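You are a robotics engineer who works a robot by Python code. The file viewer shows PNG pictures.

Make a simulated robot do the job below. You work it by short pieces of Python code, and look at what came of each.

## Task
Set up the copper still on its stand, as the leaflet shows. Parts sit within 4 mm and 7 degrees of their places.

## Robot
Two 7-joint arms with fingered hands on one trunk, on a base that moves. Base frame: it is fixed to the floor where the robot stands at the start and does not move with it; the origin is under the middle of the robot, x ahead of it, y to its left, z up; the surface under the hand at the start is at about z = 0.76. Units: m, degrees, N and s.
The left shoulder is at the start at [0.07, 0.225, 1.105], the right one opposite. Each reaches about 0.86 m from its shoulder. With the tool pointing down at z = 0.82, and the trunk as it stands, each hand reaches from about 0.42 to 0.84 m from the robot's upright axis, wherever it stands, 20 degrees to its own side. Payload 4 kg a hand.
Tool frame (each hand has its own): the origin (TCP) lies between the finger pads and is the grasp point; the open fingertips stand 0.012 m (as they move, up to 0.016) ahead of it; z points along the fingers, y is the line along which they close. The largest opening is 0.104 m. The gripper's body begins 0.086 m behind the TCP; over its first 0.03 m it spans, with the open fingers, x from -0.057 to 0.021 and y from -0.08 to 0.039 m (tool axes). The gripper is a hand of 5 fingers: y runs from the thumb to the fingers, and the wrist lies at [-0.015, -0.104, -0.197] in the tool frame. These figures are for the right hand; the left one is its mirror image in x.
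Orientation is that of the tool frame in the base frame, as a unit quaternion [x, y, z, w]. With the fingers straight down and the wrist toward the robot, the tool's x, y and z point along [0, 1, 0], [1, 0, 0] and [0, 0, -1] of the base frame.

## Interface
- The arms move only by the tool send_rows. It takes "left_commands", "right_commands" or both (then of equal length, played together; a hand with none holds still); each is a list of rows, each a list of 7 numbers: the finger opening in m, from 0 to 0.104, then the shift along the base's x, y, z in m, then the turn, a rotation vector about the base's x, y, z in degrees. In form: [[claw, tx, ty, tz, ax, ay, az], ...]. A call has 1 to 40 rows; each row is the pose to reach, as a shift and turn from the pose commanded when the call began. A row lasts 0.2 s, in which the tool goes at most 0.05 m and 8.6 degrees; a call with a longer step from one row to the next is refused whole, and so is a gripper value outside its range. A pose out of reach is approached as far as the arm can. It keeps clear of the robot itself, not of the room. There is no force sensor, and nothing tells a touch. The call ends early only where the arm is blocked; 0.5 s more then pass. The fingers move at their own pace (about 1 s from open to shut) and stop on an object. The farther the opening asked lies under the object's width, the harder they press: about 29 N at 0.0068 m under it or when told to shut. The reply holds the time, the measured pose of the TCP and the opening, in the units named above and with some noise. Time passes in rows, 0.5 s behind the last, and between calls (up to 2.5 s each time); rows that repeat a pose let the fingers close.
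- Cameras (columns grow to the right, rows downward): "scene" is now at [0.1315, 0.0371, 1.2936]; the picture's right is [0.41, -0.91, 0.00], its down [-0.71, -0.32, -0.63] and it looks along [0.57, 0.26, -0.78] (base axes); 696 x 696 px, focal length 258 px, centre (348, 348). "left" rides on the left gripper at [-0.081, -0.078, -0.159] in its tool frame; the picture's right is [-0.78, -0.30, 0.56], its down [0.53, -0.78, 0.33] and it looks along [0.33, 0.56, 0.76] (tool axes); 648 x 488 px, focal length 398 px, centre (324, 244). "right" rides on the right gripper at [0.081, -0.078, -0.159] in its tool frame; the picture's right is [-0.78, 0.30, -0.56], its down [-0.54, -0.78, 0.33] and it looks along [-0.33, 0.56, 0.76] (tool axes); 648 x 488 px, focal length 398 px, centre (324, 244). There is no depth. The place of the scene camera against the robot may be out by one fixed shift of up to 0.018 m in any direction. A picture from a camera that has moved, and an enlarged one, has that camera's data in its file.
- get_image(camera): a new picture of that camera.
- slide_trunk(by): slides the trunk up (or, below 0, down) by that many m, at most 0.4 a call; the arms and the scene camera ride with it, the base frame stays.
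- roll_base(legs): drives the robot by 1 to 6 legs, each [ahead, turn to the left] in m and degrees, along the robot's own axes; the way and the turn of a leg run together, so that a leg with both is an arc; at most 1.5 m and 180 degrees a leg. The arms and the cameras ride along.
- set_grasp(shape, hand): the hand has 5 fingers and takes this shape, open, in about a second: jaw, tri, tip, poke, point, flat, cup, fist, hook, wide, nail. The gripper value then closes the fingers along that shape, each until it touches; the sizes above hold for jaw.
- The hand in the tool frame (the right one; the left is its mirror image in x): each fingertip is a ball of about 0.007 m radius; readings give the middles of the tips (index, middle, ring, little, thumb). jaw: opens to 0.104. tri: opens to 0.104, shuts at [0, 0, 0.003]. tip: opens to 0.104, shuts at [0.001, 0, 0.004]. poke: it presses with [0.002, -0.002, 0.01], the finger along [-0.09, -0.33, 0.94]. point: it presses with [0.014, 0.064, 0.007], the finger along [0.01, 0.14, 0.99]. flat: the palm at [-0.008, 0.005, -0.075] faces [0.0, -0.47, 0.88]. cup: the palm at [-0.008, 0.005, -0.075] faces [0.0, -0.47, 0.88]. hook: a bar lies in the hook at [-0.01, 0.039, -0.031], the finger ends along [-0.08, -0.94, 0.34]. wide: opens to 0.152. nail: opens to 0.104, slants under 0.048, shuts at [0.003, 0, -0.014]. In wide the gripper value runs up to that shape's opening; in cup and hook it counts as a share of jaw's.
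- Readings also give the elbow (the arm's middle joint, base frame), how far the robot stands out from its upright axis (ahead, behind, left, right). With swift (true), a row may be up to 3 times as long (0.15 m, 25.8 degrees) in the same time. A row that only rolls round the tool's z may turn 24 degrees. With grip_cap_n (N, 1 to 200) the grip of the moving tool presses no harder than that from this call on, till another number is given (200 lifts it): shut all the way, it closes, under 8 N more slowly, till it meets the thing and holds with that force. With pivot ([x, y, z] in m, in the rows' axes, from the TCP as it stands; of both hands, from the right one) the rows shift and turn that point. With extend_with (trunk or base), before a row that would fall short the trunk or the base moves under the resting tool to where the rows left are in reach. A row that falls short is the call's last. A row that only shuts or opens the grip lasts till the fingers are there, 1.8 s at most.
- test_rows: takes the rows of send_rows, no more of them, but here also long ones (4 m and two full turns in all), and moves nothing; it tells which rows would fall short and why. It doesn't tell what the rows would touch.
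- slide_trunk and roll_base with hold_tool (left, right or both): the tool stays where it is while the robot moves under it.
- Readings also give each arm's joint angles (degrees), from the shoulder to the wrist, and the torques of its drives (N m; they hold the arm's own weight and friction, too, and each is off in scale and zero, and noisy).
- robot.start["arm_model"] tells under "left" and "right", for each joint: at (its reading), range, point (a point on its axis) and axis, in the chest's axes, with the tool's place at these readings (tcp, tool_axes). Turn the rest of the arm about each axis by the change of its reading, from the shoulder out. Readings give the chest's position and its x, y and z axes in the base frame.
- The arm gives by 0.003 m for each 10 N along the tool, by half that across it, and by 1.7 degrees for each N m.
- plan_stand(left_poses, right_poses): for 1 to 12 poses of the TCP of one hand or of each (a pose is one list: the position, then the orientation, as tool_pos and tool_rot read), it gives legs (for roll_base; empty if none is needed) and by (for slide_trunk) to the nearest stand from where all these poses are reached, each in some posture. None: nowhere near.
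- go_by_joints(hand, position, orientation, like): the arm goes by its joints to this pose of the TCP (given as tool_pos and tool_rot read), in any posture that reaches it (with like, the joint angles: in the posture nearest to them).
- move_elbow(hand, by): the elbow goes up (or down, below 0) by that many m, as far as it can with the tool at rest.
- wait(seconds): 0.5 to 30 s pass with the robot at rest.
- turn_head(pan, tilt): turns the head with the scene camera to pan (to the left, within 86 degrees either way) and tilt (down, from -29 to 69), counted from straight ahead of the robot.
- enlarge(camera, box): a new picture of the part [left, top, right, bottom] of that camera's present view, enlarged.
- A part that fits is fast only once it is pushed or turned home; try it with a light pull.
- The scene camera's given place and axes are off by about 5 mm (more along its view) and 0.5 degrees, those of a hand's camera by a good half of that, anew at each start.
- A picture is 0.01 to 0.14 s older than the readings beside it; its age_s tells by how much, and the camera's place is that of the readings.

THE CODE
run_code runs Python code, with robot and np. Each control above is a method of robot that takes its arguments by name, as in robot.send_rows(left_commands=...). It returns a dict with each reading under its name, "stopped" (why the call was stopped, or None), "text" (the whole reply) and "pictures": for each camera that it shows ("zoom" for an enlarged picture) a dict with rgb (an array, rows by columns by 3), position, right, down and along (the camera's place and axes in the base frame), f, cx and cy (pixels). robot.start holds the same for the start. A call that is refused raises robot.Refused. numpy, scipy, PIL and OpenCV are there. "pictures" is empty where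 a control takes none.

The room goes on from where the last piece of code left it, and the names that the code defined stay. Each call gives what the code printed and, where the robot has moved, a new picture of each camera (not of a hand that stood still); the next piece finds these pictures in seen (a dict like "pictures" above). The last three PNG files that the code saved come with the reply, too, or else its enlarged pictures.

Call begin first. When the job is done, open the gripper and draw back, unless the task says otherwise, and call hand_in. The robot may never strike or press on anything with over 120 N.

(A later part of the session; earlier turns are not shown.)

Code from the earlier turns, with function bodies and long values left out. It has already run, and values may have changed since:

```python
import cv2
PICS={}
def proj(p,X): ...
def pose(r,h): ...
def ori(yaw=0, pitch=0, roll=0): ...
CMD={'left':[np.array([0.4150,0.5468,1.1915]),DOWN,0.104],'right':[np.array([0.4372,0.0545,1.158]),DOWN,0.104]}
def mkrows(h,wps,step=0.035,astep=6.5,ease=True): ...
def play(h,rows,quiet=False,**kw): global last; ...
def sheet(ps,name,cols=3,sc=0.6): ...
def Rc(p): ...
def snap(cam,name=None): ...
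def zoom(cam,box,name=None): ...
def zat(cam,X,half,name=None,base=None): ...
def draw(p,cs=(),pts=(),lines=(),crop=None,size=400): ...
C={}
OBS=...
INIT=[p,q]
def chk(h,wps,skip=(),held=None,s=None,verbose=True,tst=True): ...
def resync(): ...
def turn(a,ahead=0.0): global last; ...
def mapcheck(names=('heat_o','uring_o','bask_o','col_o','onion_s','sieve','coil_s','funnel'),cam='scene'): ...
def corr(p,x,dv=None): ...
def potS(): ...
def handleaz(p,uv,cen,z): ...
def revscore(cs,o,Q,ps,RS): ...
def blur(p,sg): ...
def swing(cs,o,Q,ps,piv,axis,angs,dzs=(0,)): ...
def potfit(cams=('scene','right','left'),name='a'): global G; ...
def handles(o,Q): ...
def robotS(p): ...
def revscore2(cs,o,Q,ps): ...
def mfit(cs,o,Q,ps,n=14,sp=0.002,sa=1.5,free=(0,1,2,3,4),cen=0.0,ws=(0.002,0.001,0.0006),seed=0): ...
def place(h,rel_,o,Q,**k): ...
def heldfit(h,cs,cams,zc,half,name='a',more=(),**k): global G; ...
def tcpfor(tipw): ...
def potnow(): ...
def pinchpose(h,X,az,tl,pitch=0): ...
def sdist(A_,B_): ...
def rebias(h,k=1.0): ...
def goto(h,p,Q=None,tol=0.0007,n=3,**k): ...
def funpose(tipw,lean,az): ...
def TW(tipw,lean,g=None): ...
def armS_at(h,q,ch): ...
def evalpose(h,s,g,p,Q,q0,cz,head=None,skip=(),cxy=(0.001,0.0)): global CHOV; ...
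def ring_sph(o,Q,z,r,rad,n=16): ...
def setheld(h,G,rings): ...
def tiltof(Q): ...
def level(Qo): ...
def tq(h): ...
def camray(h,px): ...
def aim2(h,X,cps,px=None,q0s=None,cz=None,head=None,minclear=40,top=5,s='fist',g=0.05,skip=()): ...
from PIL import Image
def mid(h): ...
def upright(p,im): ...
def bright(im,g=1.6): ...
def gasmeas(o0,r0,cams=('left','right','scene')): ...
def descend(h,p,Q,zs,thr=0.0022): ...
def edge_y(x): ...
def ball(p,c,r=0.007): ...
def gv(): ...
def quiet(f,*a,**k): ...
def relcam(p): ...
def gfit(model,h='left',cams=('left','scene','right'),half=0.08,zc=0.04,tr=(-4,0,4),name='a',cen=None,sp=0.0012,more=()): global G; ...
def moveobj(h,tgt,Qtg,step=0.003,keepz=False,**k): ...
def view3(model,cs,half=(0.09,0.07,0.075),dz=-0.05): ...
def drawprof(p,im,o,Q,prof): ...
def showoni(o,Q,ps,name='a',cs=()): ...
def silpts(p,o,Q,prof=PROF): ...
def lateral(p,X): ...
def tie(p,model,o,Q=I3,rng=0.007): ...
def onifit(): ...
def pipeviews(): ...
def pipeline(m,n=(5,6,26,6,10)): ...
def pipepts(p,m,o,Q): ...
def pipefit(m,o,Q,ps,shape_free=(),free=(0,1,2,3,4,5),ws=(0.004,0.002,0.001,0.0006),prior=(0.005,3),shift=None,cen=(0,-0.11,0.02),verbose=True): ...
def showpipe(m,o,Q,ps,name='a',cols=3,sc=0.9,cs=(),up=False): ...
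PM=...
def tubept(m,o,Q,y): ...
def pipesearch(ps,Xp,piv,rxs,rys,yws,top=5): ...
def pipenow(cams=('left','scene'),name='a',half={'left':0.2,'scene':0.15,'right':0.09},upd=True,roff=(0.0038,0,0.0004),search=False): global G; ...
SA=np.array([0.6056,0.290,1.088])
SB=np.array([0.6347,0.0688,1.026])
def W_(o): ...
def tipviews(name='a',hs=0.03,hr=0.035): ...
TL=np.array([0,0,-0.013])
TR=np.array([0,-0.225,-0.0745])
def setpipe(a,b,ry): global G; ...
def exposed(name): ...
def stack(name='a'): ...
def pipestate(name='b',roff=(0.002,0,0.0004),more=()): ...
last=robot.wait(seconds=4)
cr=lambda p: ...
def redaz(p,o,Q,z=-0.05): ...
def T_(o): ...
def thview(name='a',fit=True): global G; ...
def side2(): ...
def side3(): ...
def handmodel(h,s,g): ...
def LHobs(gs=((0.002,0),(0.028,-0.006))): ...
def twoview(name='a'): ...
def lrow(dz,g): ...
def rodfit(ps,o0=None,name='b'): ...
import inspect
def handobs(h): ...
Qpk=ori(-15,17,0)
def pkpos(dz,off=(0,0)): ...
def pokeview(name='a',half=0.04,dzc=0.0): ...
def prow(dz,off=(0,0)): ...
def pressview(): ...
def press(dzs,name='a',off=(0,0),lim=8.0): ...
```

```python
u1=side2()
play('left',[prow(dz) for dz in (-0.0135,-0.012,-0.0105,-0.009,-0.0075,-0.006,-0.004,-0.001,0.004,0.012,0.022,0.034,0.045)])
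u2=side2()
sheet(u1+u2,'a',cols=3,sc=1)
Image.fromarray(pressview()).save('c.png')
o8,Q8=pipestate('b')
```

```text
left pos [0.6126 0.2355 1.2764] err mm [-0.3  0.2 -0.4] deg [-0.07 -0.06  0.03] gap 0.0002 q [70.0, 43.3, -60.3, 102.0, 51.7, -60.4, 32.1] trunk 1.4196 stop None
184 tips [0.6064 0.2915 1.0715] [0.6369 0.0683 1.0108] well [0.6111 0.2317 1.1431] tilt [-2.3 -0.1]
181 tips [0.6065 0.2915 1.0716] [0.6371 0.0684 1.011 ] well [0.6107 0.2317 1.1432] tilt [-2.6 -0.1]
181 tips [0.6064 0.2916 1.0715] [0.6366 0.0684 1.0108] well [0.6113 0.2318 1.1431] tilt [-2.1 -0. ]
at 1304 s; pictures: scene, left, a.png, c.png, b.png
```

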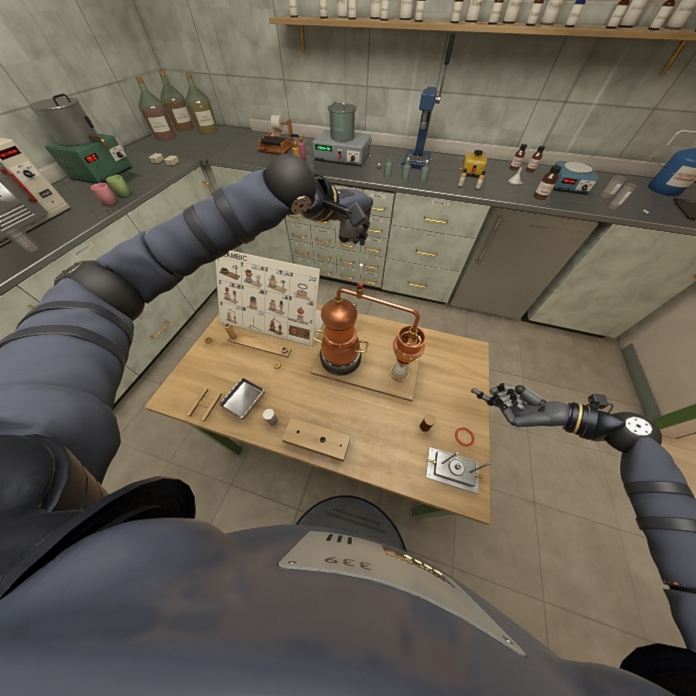

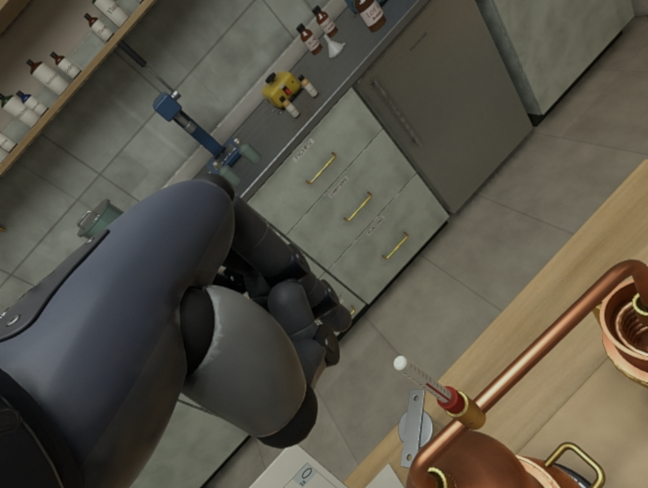

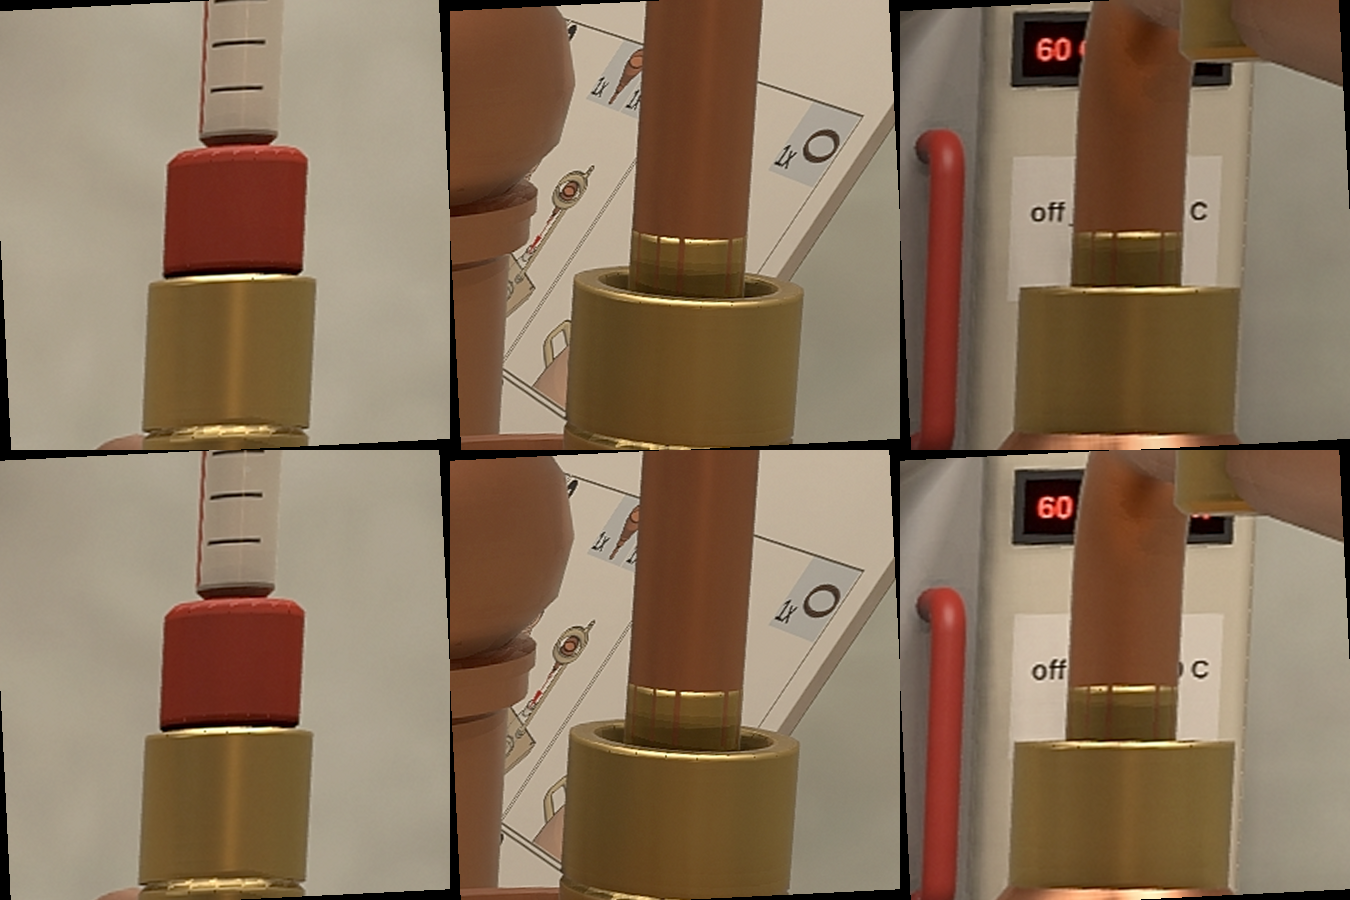

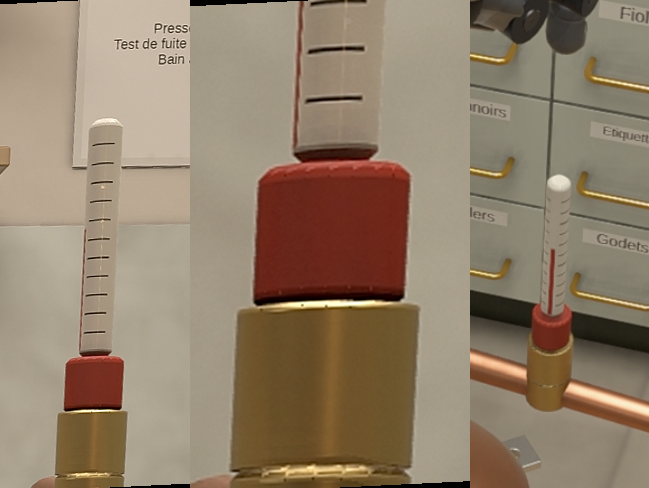

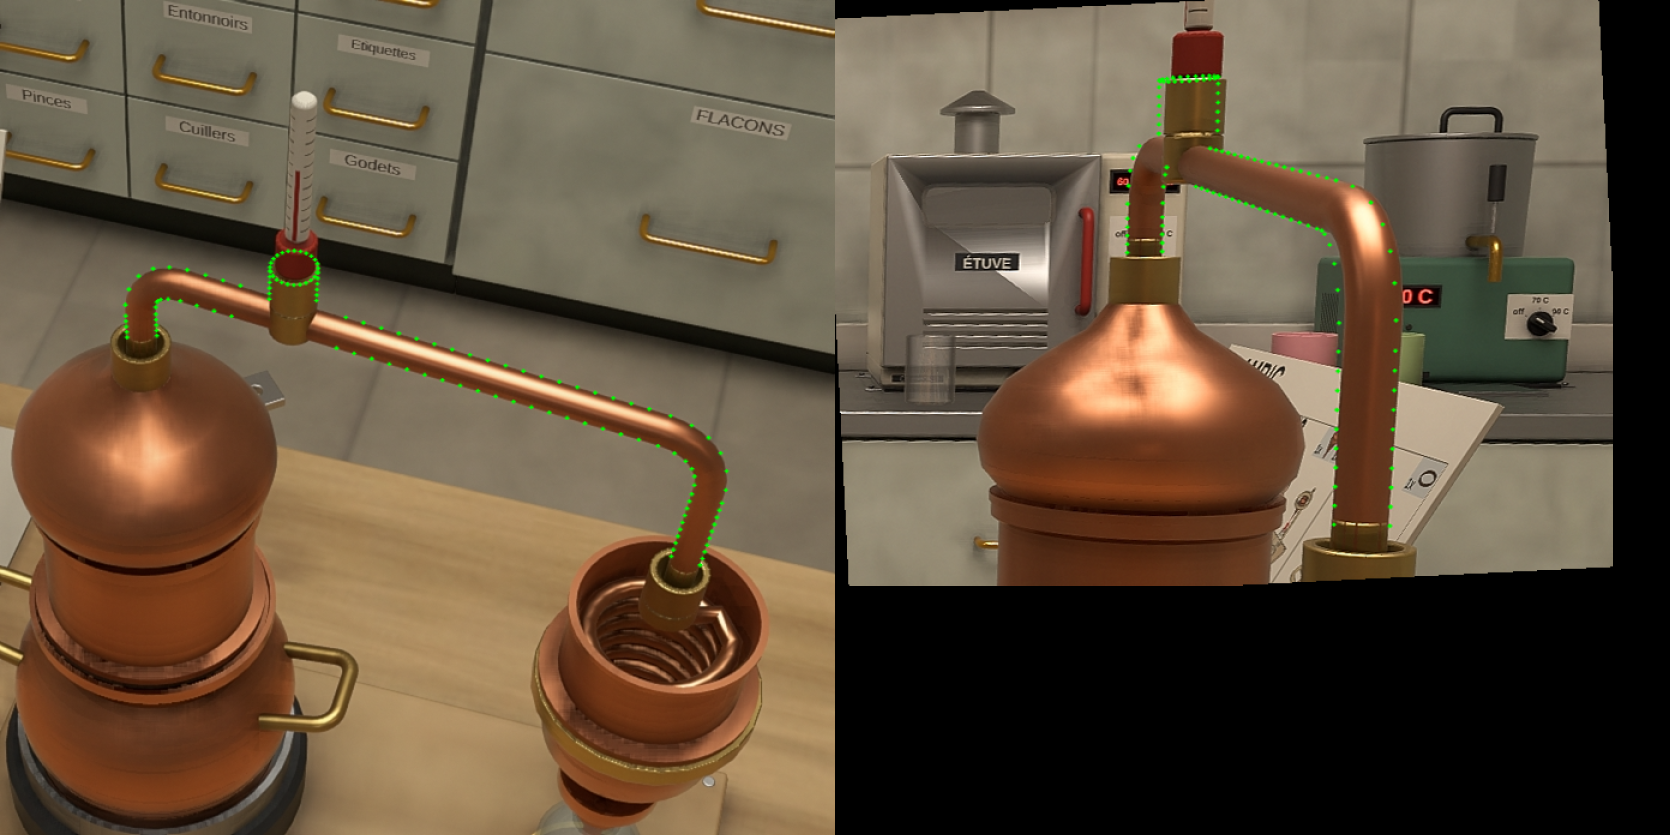

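```python
import os,glob as _g
print(sorted((os.path.basename(f),os.path.getsize(f)//1000) for f in _g.glob('*.png')))
print(os.getcwd()); print(list(PICS.keys()))
out=stack('a')
print(OBS['leaflet'])
p=zoom('scene',[212,245,328,361]); Image.fromarray(cv2.resize(p['rgb'],None,fx=1.6,fy=1.6,interpolation=cv2.INTER_CUBIC)).save('b.png')
```

```text
[('a.png', 1165), ('b.png', 1186), ('c.png', 324), ('leaf.png.png', 573), ('s.png', 585), ('s_col.png', 587), ('s_cup.png', 514), ('s_holder.png', 573), ('s_now.png', 613), ('s_pot.png', 472), ('s_ring.png', 505), ('s_rings.png', 501), ('stand.png.png', 562)]
/workdir/runs/start0
['s_rings', 's_pot', 's_holder', 's_ring', 's_col', 's_cup', 'tmp', 'a', 'b', 'c', 'leaf.png', 'stand.png', 's_now']
pot scene [0.6052 0.29   0.8139] right [0.6078 0.29   0.8154]
col scene [0.6035 0.2902 0.9173] right [0.6083 0.2905 0.9165]
onion scene [0.6049 0.2917 1.0885] right [0.6079 0.2905 1.0896]
cup scene [0.6354 0.068  0.909 ] right [0.6375 0.068  0.9109]
coil scene [0.6346 0.0689 1.026 ] right [0.638  0.0688 1.0269]
[('box', array([0.662 , 0.646 , 0.8965]), array([0.1512, 0.215 , 0.003 ]), Rotation.from_matrix(array([[ 0.4895, -0.1262, -0.8628],
                            [ 0.0595,  0.992 , -0.1113],
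                            [ 0.8699,  0.0031,  0.4931]])))]
at 1304 s; pictures: a.png, b.png
```

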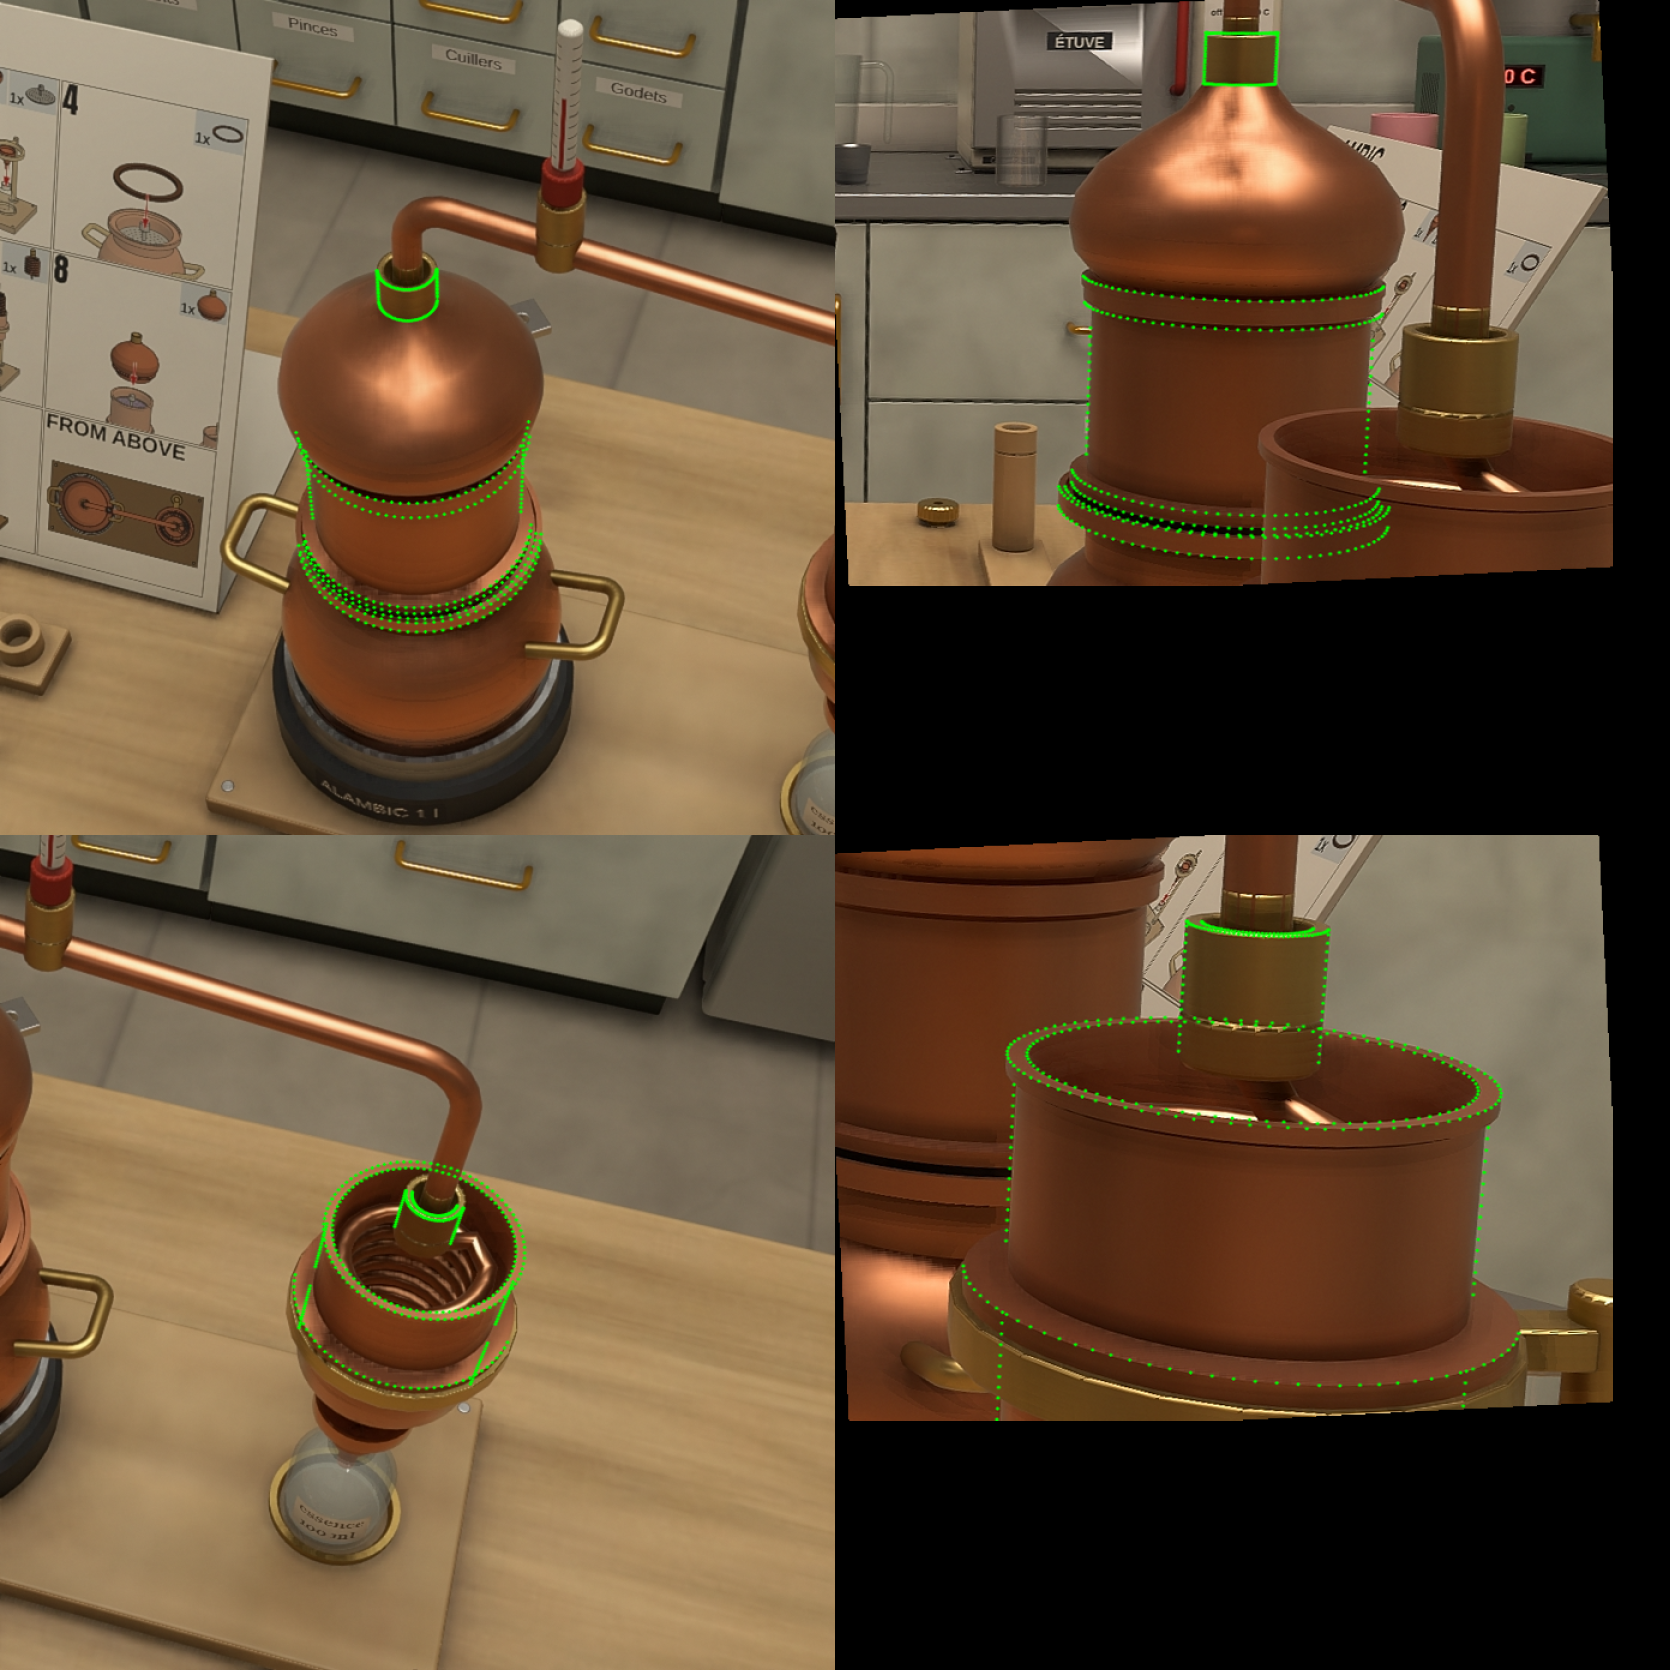

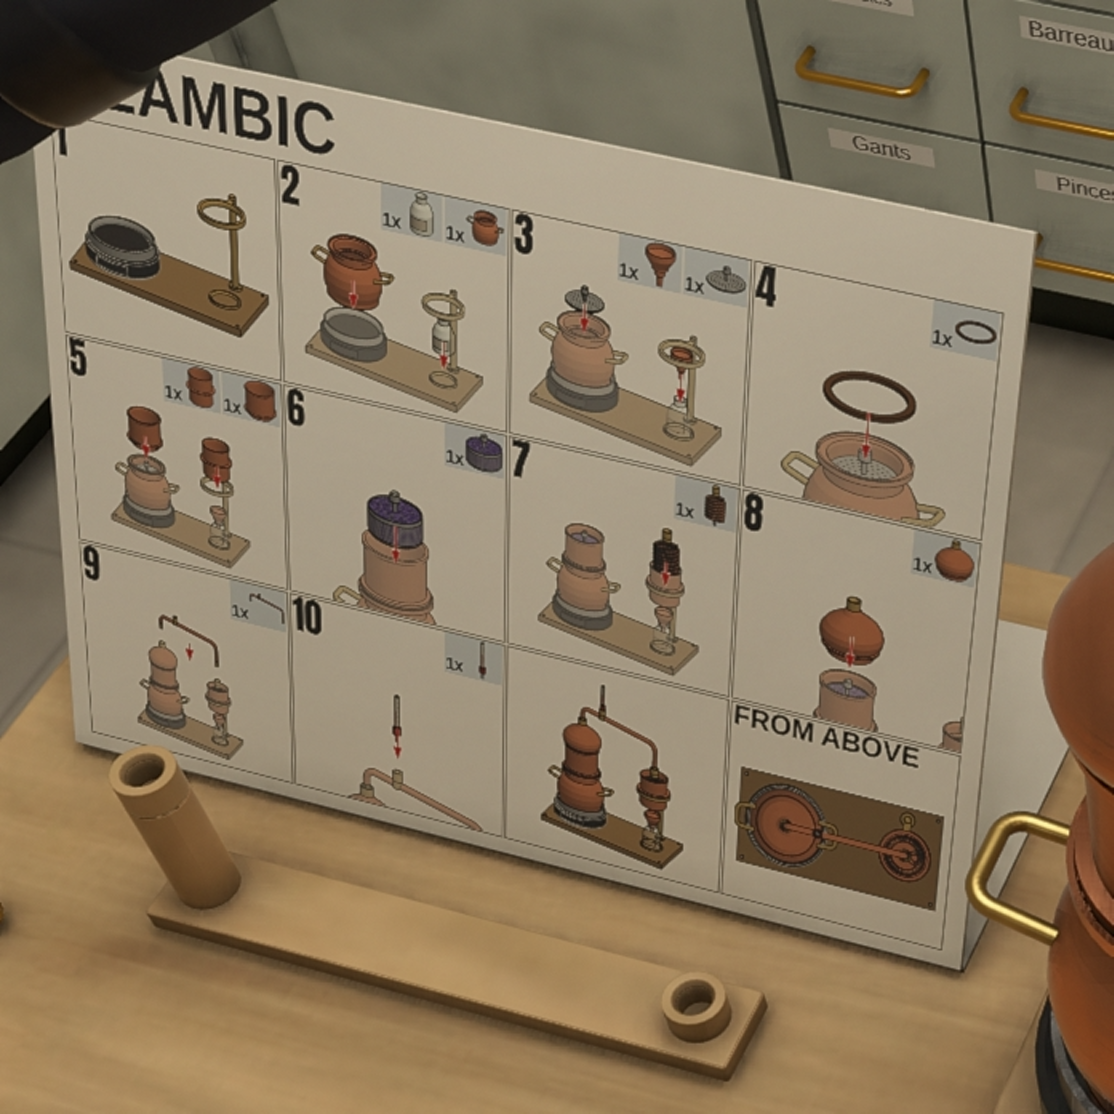

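```python
print(PM); print(TL,TR,SA,SB)
OBS['therm']=[('cap',np.array([0.6135,0.2317,1.145]),np.array([0.6135,0.2317,1.218]),0.0075)]
_,lc,lh,lR=OBS['leaflet'][0]
ln=lR.apply([0,0,1])
sc=snap('scene')
def onleaf(u,v):
    dr=sc['along']+(u-sc['cx'])/sc['f']*sc['right']+(v-sc['cy'])/sc['f']*sc['down']; t=((lc-sc['position'])@ln)/(dr@ln); return sc['position']+t*dr
k=116/1114
P10=onleaf(212+400*k,245+770*k); P11=onleaf(212+610*k,245+775*k); P12=onleaf(212+835*k,245+835*k); P9=onleaf(212+190*k,245+690*k)
print(P9,P10,P11,P12,ln)
```

```text
{'L': np.float64(0.22514122821223703), 'h1': np.float64(0.040022084227677085), 'h2': np.float64(0.014141187191959483), 'r': np.float64(0.005836830077050666), 'f1': np.float64(0.021405030055452072), 'f2': np.float64(0.026824021236942903), 'zl': 0.004, 'zr': -0.056, 'wy': np.float64(-0.060168393666582574), 'wz': np.float64(0.058442117055179765), 'wr': 0.0087}
[ 0.     0.    -0.013] [ 0.     -0.225  -0.0745] [0.6056 0.29   1.088 ] [0.6347 0.0688 1.026 ]
[0.5889 0.7822 0.7994] [0.5957 0.6813 0.7885] [0.6189 0.5856 0.8075] [0.6311 0.4848 0.8061] [-0.8628 -0.1113  0.4931]
at 1304 s; pictures: none, as the robot has not moved
```

```python
camp=np.array([-0.081,-0.078,-0.159]); camR=np.array([[-0.78,-0.30,0.56],[0.53,-0.78,0.33],[0.33,0.56,0.76]])
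q0=np.array(last['left_joint angles']); res=[]
tg=(P10+P11)/2
for yaw in (-30,-10,10,30,50):
  for pit in (0,15,30,45):
    for rol in (-20,0,20):
      for dist in (0.36,0.42):
        Q=ori(yaw,pit,rol); v=camR[2]+0.45*camR[0]-0.1*camR[1]; v=Q.apply(v/np.linalg.norm(v))
        c=tg-dist*v; p=c-Q.apply(camp)
        q,err,mg,chd,ca,el=evalpose('left','poke',0.104,p,Q,q0,1.42)
        if err<0.002 and chd[0][0]>60 and ca[0][0]>60 and mg>10: res.append((round(-v@ln,2),yaw,pit,rol,dist,p.round(3),np.round(q).astype(int),chd[0],ca[0]))
res.sort(key=lambda r:-r[0])
for r_ in res[:12]: print(r_)
```

```text
(np.float64(1.0), 10, 30, 0, 0.42, array([0.386, 0.705, 0.926]), array([  4,  52, -14,  42, -14,  32,  65]), (135, 'prack'), (223, 'rack'))
(np.float64(1.0), 30, 30, -20, 0.36, array([0.407, 0.67 , 0.852]), array([ 12,  32,  16,  28, -40,  31,  78]), (82, 'table'), (136, 'rack'))
(np.float64(0.99), -10, 30, 20, 0.42, array([0.415, 0.727, 0.956]), array([ 34,  55, -72,  18,  21,  54,  38]), (131, 'prack'), (254, 'rack'))
(np.float64(0.99), 10, 30, 20, 0.36, array([0.443, 0.672, 0.924]), array([  3,  39,   4,  56, -54,  15,  68]), (102, 'prack'), (214, 'tray'))
(np.float64(0.99), 10, 30, 20, 0.42, array([0.395, 0.656, 0.956]), array([  1,  69, -43,  74, -86, -23, 145]), (160, 'prack'), (249, 'tray'))
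(np.float64(0.98), 30, 15, -20, 0.36, array([0.427, 0.696, 0.887]), array([ 32,  52, -70,  26,  18,  25,  90]), (83, 'prack'), (213, 'rack'))
(np.float64(0.98), 30, 15, -20, 0.42, array([0.383, 0.692, 0.927]), array([ 10,  65, -44,  53,   9,  15,  92]), (140, 'prack'), (254, 'rack'))
(np.float64(0.96), -10, 15, 20, 0.36, array([0.494, 0.708, 0.959]), array([ 31,  43,  -4,  30,  96, -40, -99]), (103, 'prack'), (275, 'prack'))
(np.float64(0.96), -10, 15, 20, 0.42, array([0.452, 0.703, 1.002]), array([ 13,  54,  -5,  55,  98, -36, -80]), (155, 'prack'), (334, 'prack'))
(np.float64(0.96), 30, 30, 0, 0.36, array([0.421, 0.647, 0.894]), array([ -3,  35,   2,  62, -71,  -2, 111]), (114, 'prack'), (185, 'tray'))
(np.float64(0.96), 30, 30, 0, 0.42, array([0.375, 0.625, 0.926]), array([-15,  57, -19,  80, -59, -24, 128]), (140, 'tray'), (217, 'white'))
(np.float64(0.95), 10, 15, 0, 0.36, array([0.466, 0.715, 0.931]), array([ 47,  51, -91,  20,  11,  31,  82]), (83, 'prack'), (268, 'prack'))
at 1304 s; pictures: none, as the robot has not moved
```

```python
res=[]
for yaw in (-15,0,15,30,45,60):
  for pit in (-10,0,10,20,30):
    for rol in (-15,0,15,30):
      for p in ([0.45,0.5,1.12],[0.48,0.55,1.08],[0.42,0.58,1.08],[0.45,0.45,1.2]):
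        Q=ori(yaw,pit,rol); p=np.array(p); c=p+Q.apply(camp); v=tg-c; ds=np.linalg.norm(v); vc=camR@Q.inv().apply(v); u_,v_=324+398*vc[0]/vc[2],244+398*vc[1]/vc[2]
        if not(430<u_<580 and 60<v_<400): continue
        q,err,mg,chd,ca,el=evalpose('left','poke',0.104,p,Q,q0,1.42)
        if err<0.002 and chd[0][0]>60 and ca[0][0]>60 and mg>10 and q[5]<-15: res.append((round(-v@ln/ds**2,2),yaw,pit,rol,round(ds,2),p.round(3),int(u_),int(v_),np.round(q).astype(int),chd[0],ca[0]))
res.sort(key=lambda r:-r[0])
for r_ in res[:12]: print(r_)
```

```text
(np.float64(1.92), -15, 30, 30, np.float64(0.5), array([0.42, 0.58, 1.08]), 542, 354, array([  34,   89,  -78,   95, -105,  -23,  155]), (265, 'onion'), (355, 'white'))
(np.float64(1.89), 0, 30, 30, np.float64(0.5), array([0.42, 0.58, 1.08]), 560, 311, array([ 21,  88, -64, 104, -54, -29, 109]), (260, 'onion'), (335, 'white'))
(np.float64(1.88), 0, 30, 30, np.float64(0.47), array([0.48, 0.55, 1.08]), 571, 374, array([ 17,  77, -49, 101, -32, -25,  80]), (206, 'onion'), (309, 'onion'))
(np.float64(1.83), 0, 30, 15, np.float64(0.51), array([0.42, 0.58, 1.08]), 503, 350, array([ 24,  89, -66, 100, -70, -21, 141]), (272, 'onion'), (353, 'white'))
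(np.float64(1.82), 0, 20, 30, np.float64(0.5), array([0.42, 0.58, 1.08]), 527, 265, array([ 28,  88, -65, 107, -19, -28,  76]), (255, 'onion'), (353, 'white'))
(np.float64(1.8), -15, 10, 30, np.float64(0.52), array([0.42, 0.58, 1.08]), 481, 262, array([ 34,  88, -66, 103,  14, -16,  38]), (253, 'onion'), (368, 'onion'))
(np.float64(1.79), -15, 10, 30, np.float64(0.49), array([0.48, 0.55, 1.08]), 501, 314, array([ 39,  78, -63, 100,  27, -25,  21]), (199, 'onion'), (311, 'onion'))
(np.float64(1.79), 0, 20, 30, np.float64(0.48), array([0.48, 0.55, 1.08]), 537, 324, array([ 31,  77, -60, 103,  -3, -32,  55]), (202, 'onion'), (296, 'onion'))
(np.float64(1.79), 15, 20, 30, np.float64(0.49), array([0.42, 0.58, 1.08]), 554, 227, array([ 30,  83, -64, 110,  -7, -48,  70]), (244, 'onion'), (320, 'onion'))
(np.float64(1.79), 15, 30, 15, np.float64(0.51), array([0.42, 0.58, 1.08]), 536, 318, array([ 20,  87, -60, 107, -32, -35, 108]), (270, 'onion'), (336, 'white'))
(np.float64(1.77), 0, 10, 30, np.float64(0.51), array([0.42, 0.58, 1.08]), 497, 223, array([ 34,  85, -65, 108,  10, -36,  49]), (248, 'onion'), (339, 'onion'))
(np.float64(1.76), 15, 30, 0, np.float64(0.52), array([0.42, 0.58, 1.08]), 479, 352, array([ 18,  89, -60, 103, -46, -26, 136]), (277, 'prack'), (346, 'white'))
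at 1304 s; pictures: none, as the robot has not moved
```

```python
Qlv=ori(0,10,20); plv=np.array([0.47,0.56,1.09])
wl=[(CMD['left'][0]+[-0.03,0.05,0.01],Qpk,None),([0.50,0.46,1.22],ori(-5,12,10),None),(plv,Qlv,None)]
chk('left',wl)
```

```text
[0.583 0.285 1.287] hand [(47, 'therm'), (129, 'pipe'), (183, 'onion')] arm [(228, 'therm')] held [] ik 0.0 [ 69  53 -58 106  59 -58  27]
[0.5  0.46 1.22] hand [(82, 'therm'), (145, 'pipe'), (175, 'onion')] arm [(261, 'therm')] held [] ik 0.0 [ 58  78 -59 111  57 -49  23]
[0.47 0.56 1.09] hand [(210, 'onion'), (215, 'pipe'), (227, 'therm')] arm [(321, 'onion')] held [] ik 0.0 [ 44  79 -66 100  33 -33  34]
every row is in reach
at 1304 s; pictures: scene
```

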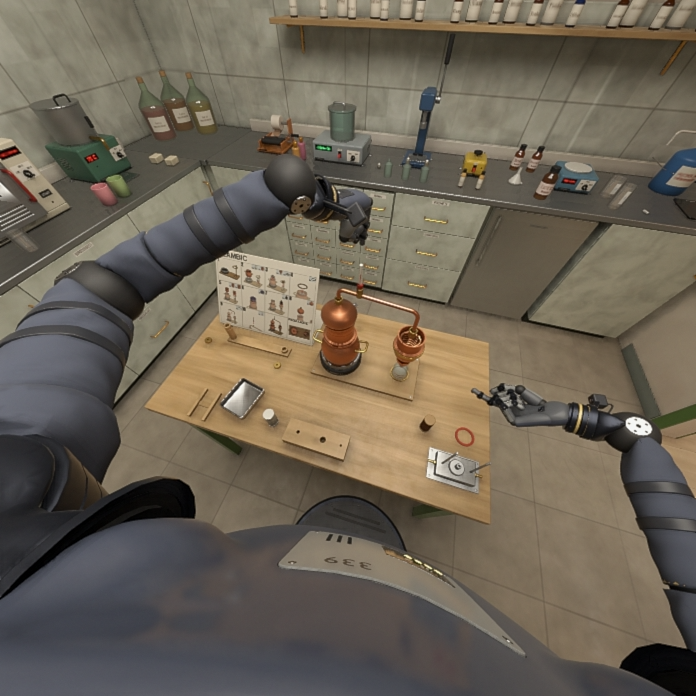

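```python
play('left',mkrows('left',wl,step=0.03))
ex=-lR.apply([0,1,0]); ey=-lR.apply([1,0,0])
def rect(P,half=0.055,n=660):
    p=zat('left',P,half*1.7)
    g=np.linspace(-half,half,n); X=P+g[None,:,None]*ex+g[:,None,None]*ey
    uv=proj(p,X.reshape(-1,3)).reshape(n,n,2).astype(np.float32)-0.5
    return cv2.remap(bright(p['rgb'],1.15),uv[...,0],uv[...,1],cv2.INTER_CUBIC)
sheet([rect(P10+0.01*lR.apply([1,0,0]),0.04),rect(P11,0.05),rect(P12,0.05)],'a',cols=3,sc=1)
```

```text
left pos [0.4689 0.5622 1.0881] err mm [-1.1  2.2 -1.9] deg [-0.15 -0.14  0.08] gap 0.0002 q [41.6, 78.8, -63.5, 100.5, 32.3, -33.1, 34.2] trunk 1.4201 stop None
at 1309 s; pictures: scene, left, a.png
```

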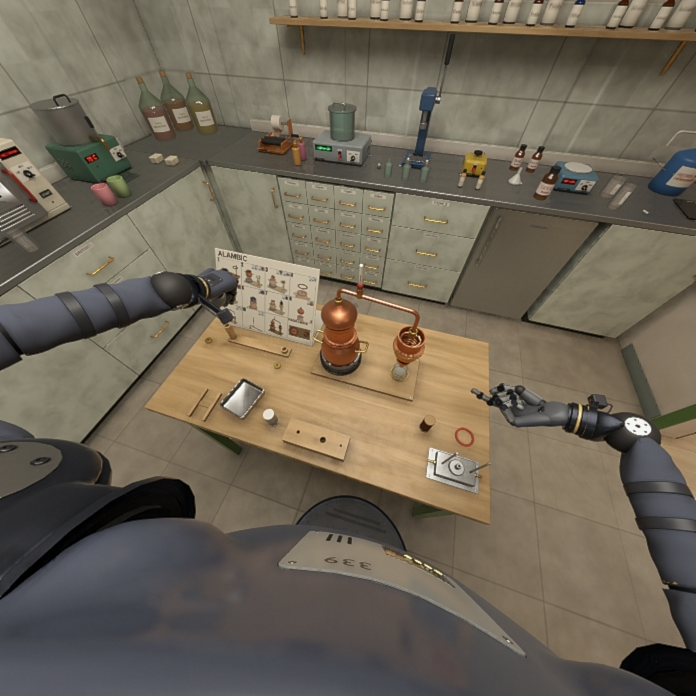

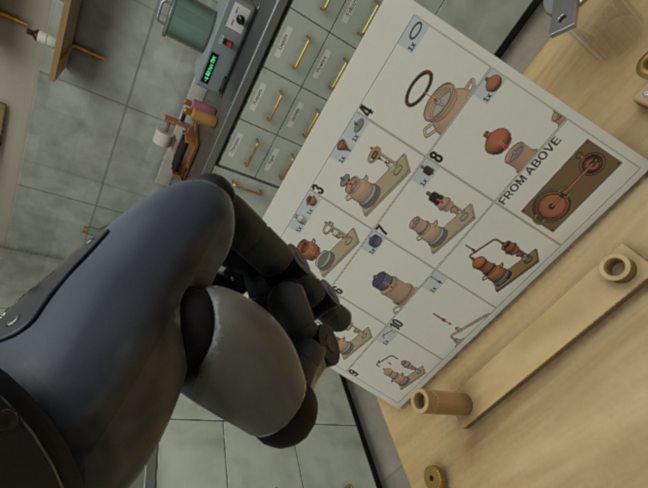

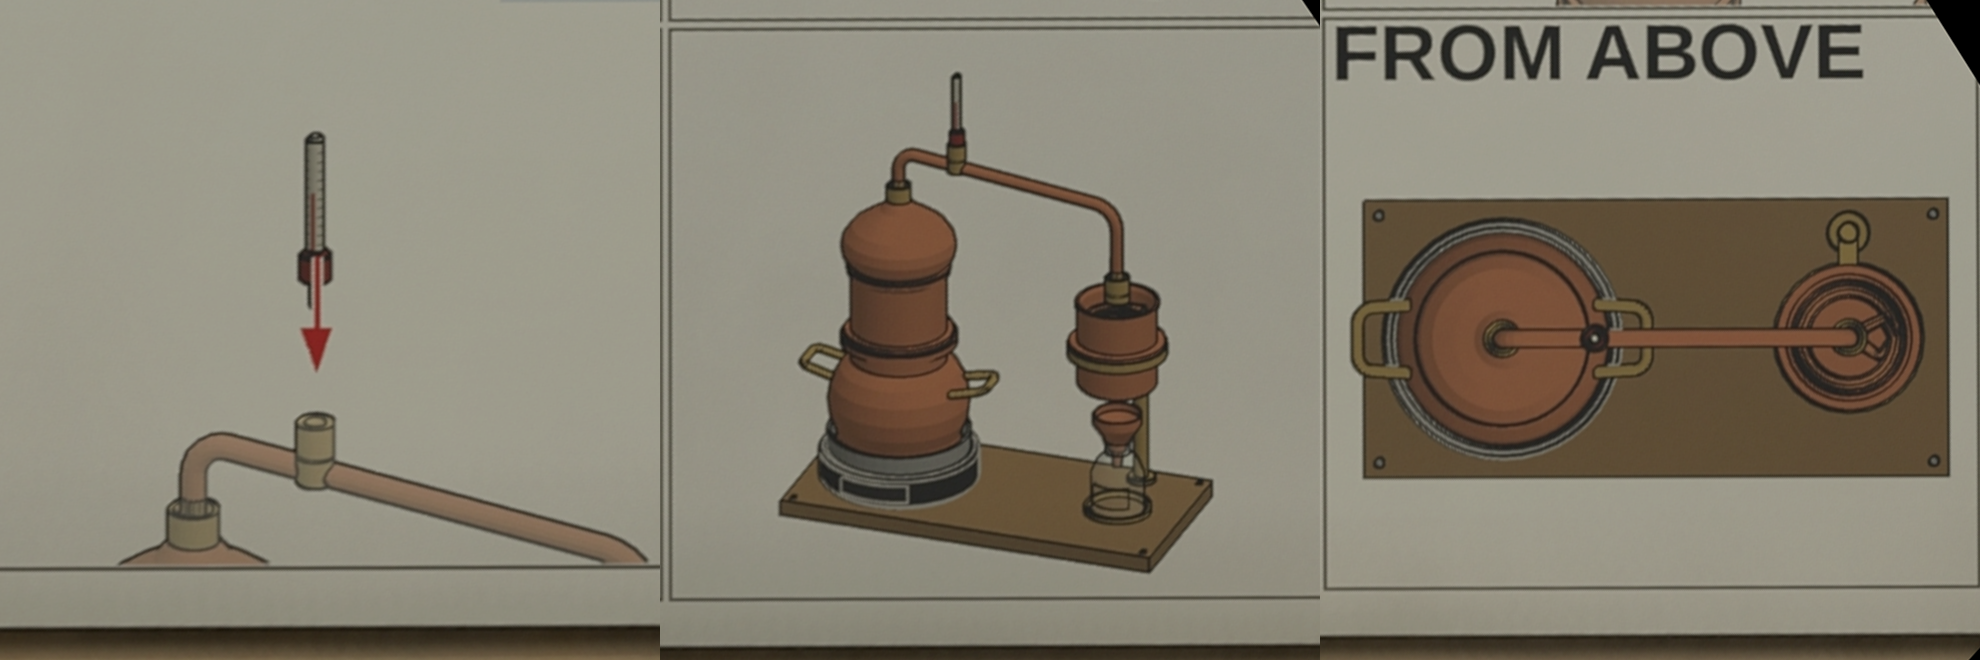

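```python
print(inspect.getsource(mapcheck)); print(type(INIT), list(INIT.keys()) if isinstance(INIT,dict) else len(INIT))
a=zat('scene',[0.62,0.18,0.98],0.27); b=zat('right',[0.6346,0.0687,0.86],0.12); c=zat('scene',[0.6346,0.0687,0.985],0.06)
sheet([bright(a['rgb'],1.15),upright(b,bright(b['rgb'],1.3)),bright(c['rgb'],1.3)],'a',cols=3,sc=0.95)
```

```text
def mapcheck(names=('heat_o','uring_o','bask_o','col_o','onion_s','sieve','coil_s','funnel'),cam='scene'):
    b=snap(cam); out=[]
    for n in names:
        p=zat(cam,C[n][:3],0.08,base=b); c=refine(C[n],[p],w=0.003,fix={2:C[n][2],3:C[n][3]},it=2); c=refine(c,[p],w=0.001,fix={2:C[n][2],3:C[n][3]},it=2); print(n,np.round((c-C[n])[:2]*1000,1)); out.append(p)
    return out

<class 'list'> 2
at 1309 s; pictures: a.png
```

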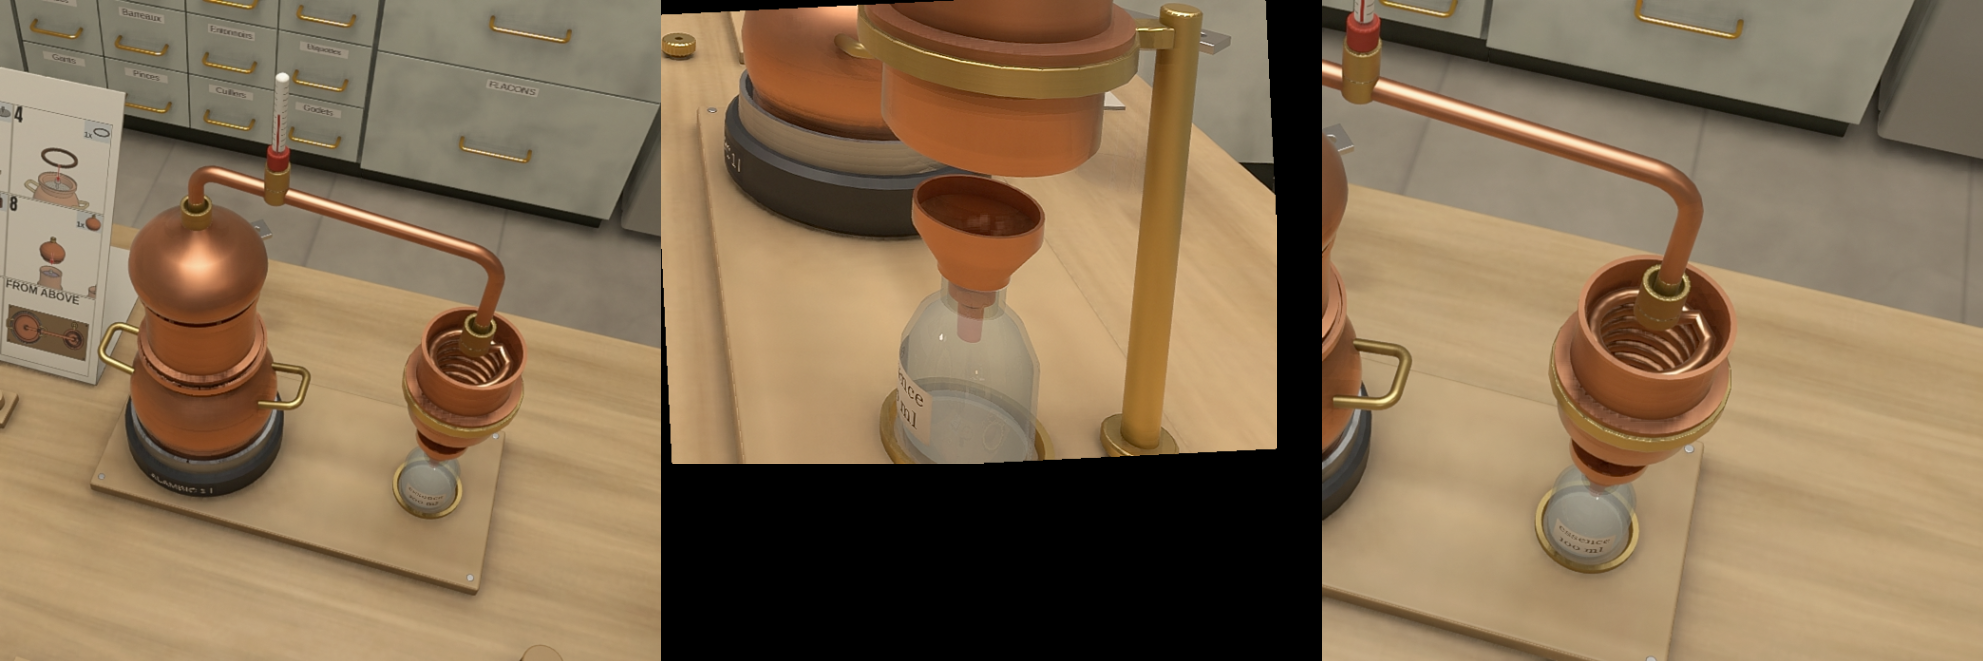

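```python
def flat(ps,z=0.765):
    xs=np.arange(0.92,0.22,-0.00125); ys=np.arange(1.0,-0.36,-0.00125)
    X=np.stack(np.broadcast_arrays(xs[:,None],ys[None,:],z),-1); o=np.zeros(X.shape,np.uint8)
    for p in ps:
        uv=proj(p,X.reshape(-1,3)).reshape(*X.shape[:2],2).astype(np.float32)-0.5; H,W=p['rgb'].shape[:2]
        ok=(uv[...,0]>0)&(uv[...,0]<W-1)&(uv[...,1]>0)&(uv[...,1]<H-1)
        im=cv2.remap(p['rgb'],uv[...,0],uv[...,1],cv2.INTER_LINEAR); o[ok]=im[ok]
    for x in np.arange(0.3,0.91,0.1): o[int((0.92-x)/0.00125),::4]=(0,255,255)
    for y in np.arange(-0.3,1.0,0.1): o[::4,int((1.0-y)/0.00125)]=(0,255,255)
    return o
s0_=dict(robot.start['pictures']['scene']); s0_['cam']='scene'
nowp=[snap('scene'),zoom('scene',[135,240,335,440]),zoom('scene',[300,330,500,530])]
sheet([flat([s0_]+list(INIT)),flat(nowp)],'a',cols=1,sc=1.3)
print(C['funnel'])
fr=zat('right',[0.6346,0.0687,0.87],0.06)
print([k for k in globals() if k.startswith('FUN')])
Image.fromarray(upright(fr,bright(draw(fr,[[0.6346+0.003,0.0687,z_,C['funnel'][3]] for z_ in (0.885,)]),1.3))).save('b.png')
print(OBS['funnel'],OBS['bottle'])
```

```text
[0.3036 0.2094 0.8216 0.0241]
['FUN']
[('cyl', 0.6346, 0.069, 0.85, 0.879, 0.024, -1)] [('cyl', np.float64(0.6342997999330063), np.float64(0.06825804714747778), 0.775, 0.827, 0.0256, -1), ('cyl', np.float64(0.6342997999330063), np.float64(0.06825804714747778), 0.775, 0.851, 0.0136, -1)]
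at 1309 s; pictures: a.png, b.png
```

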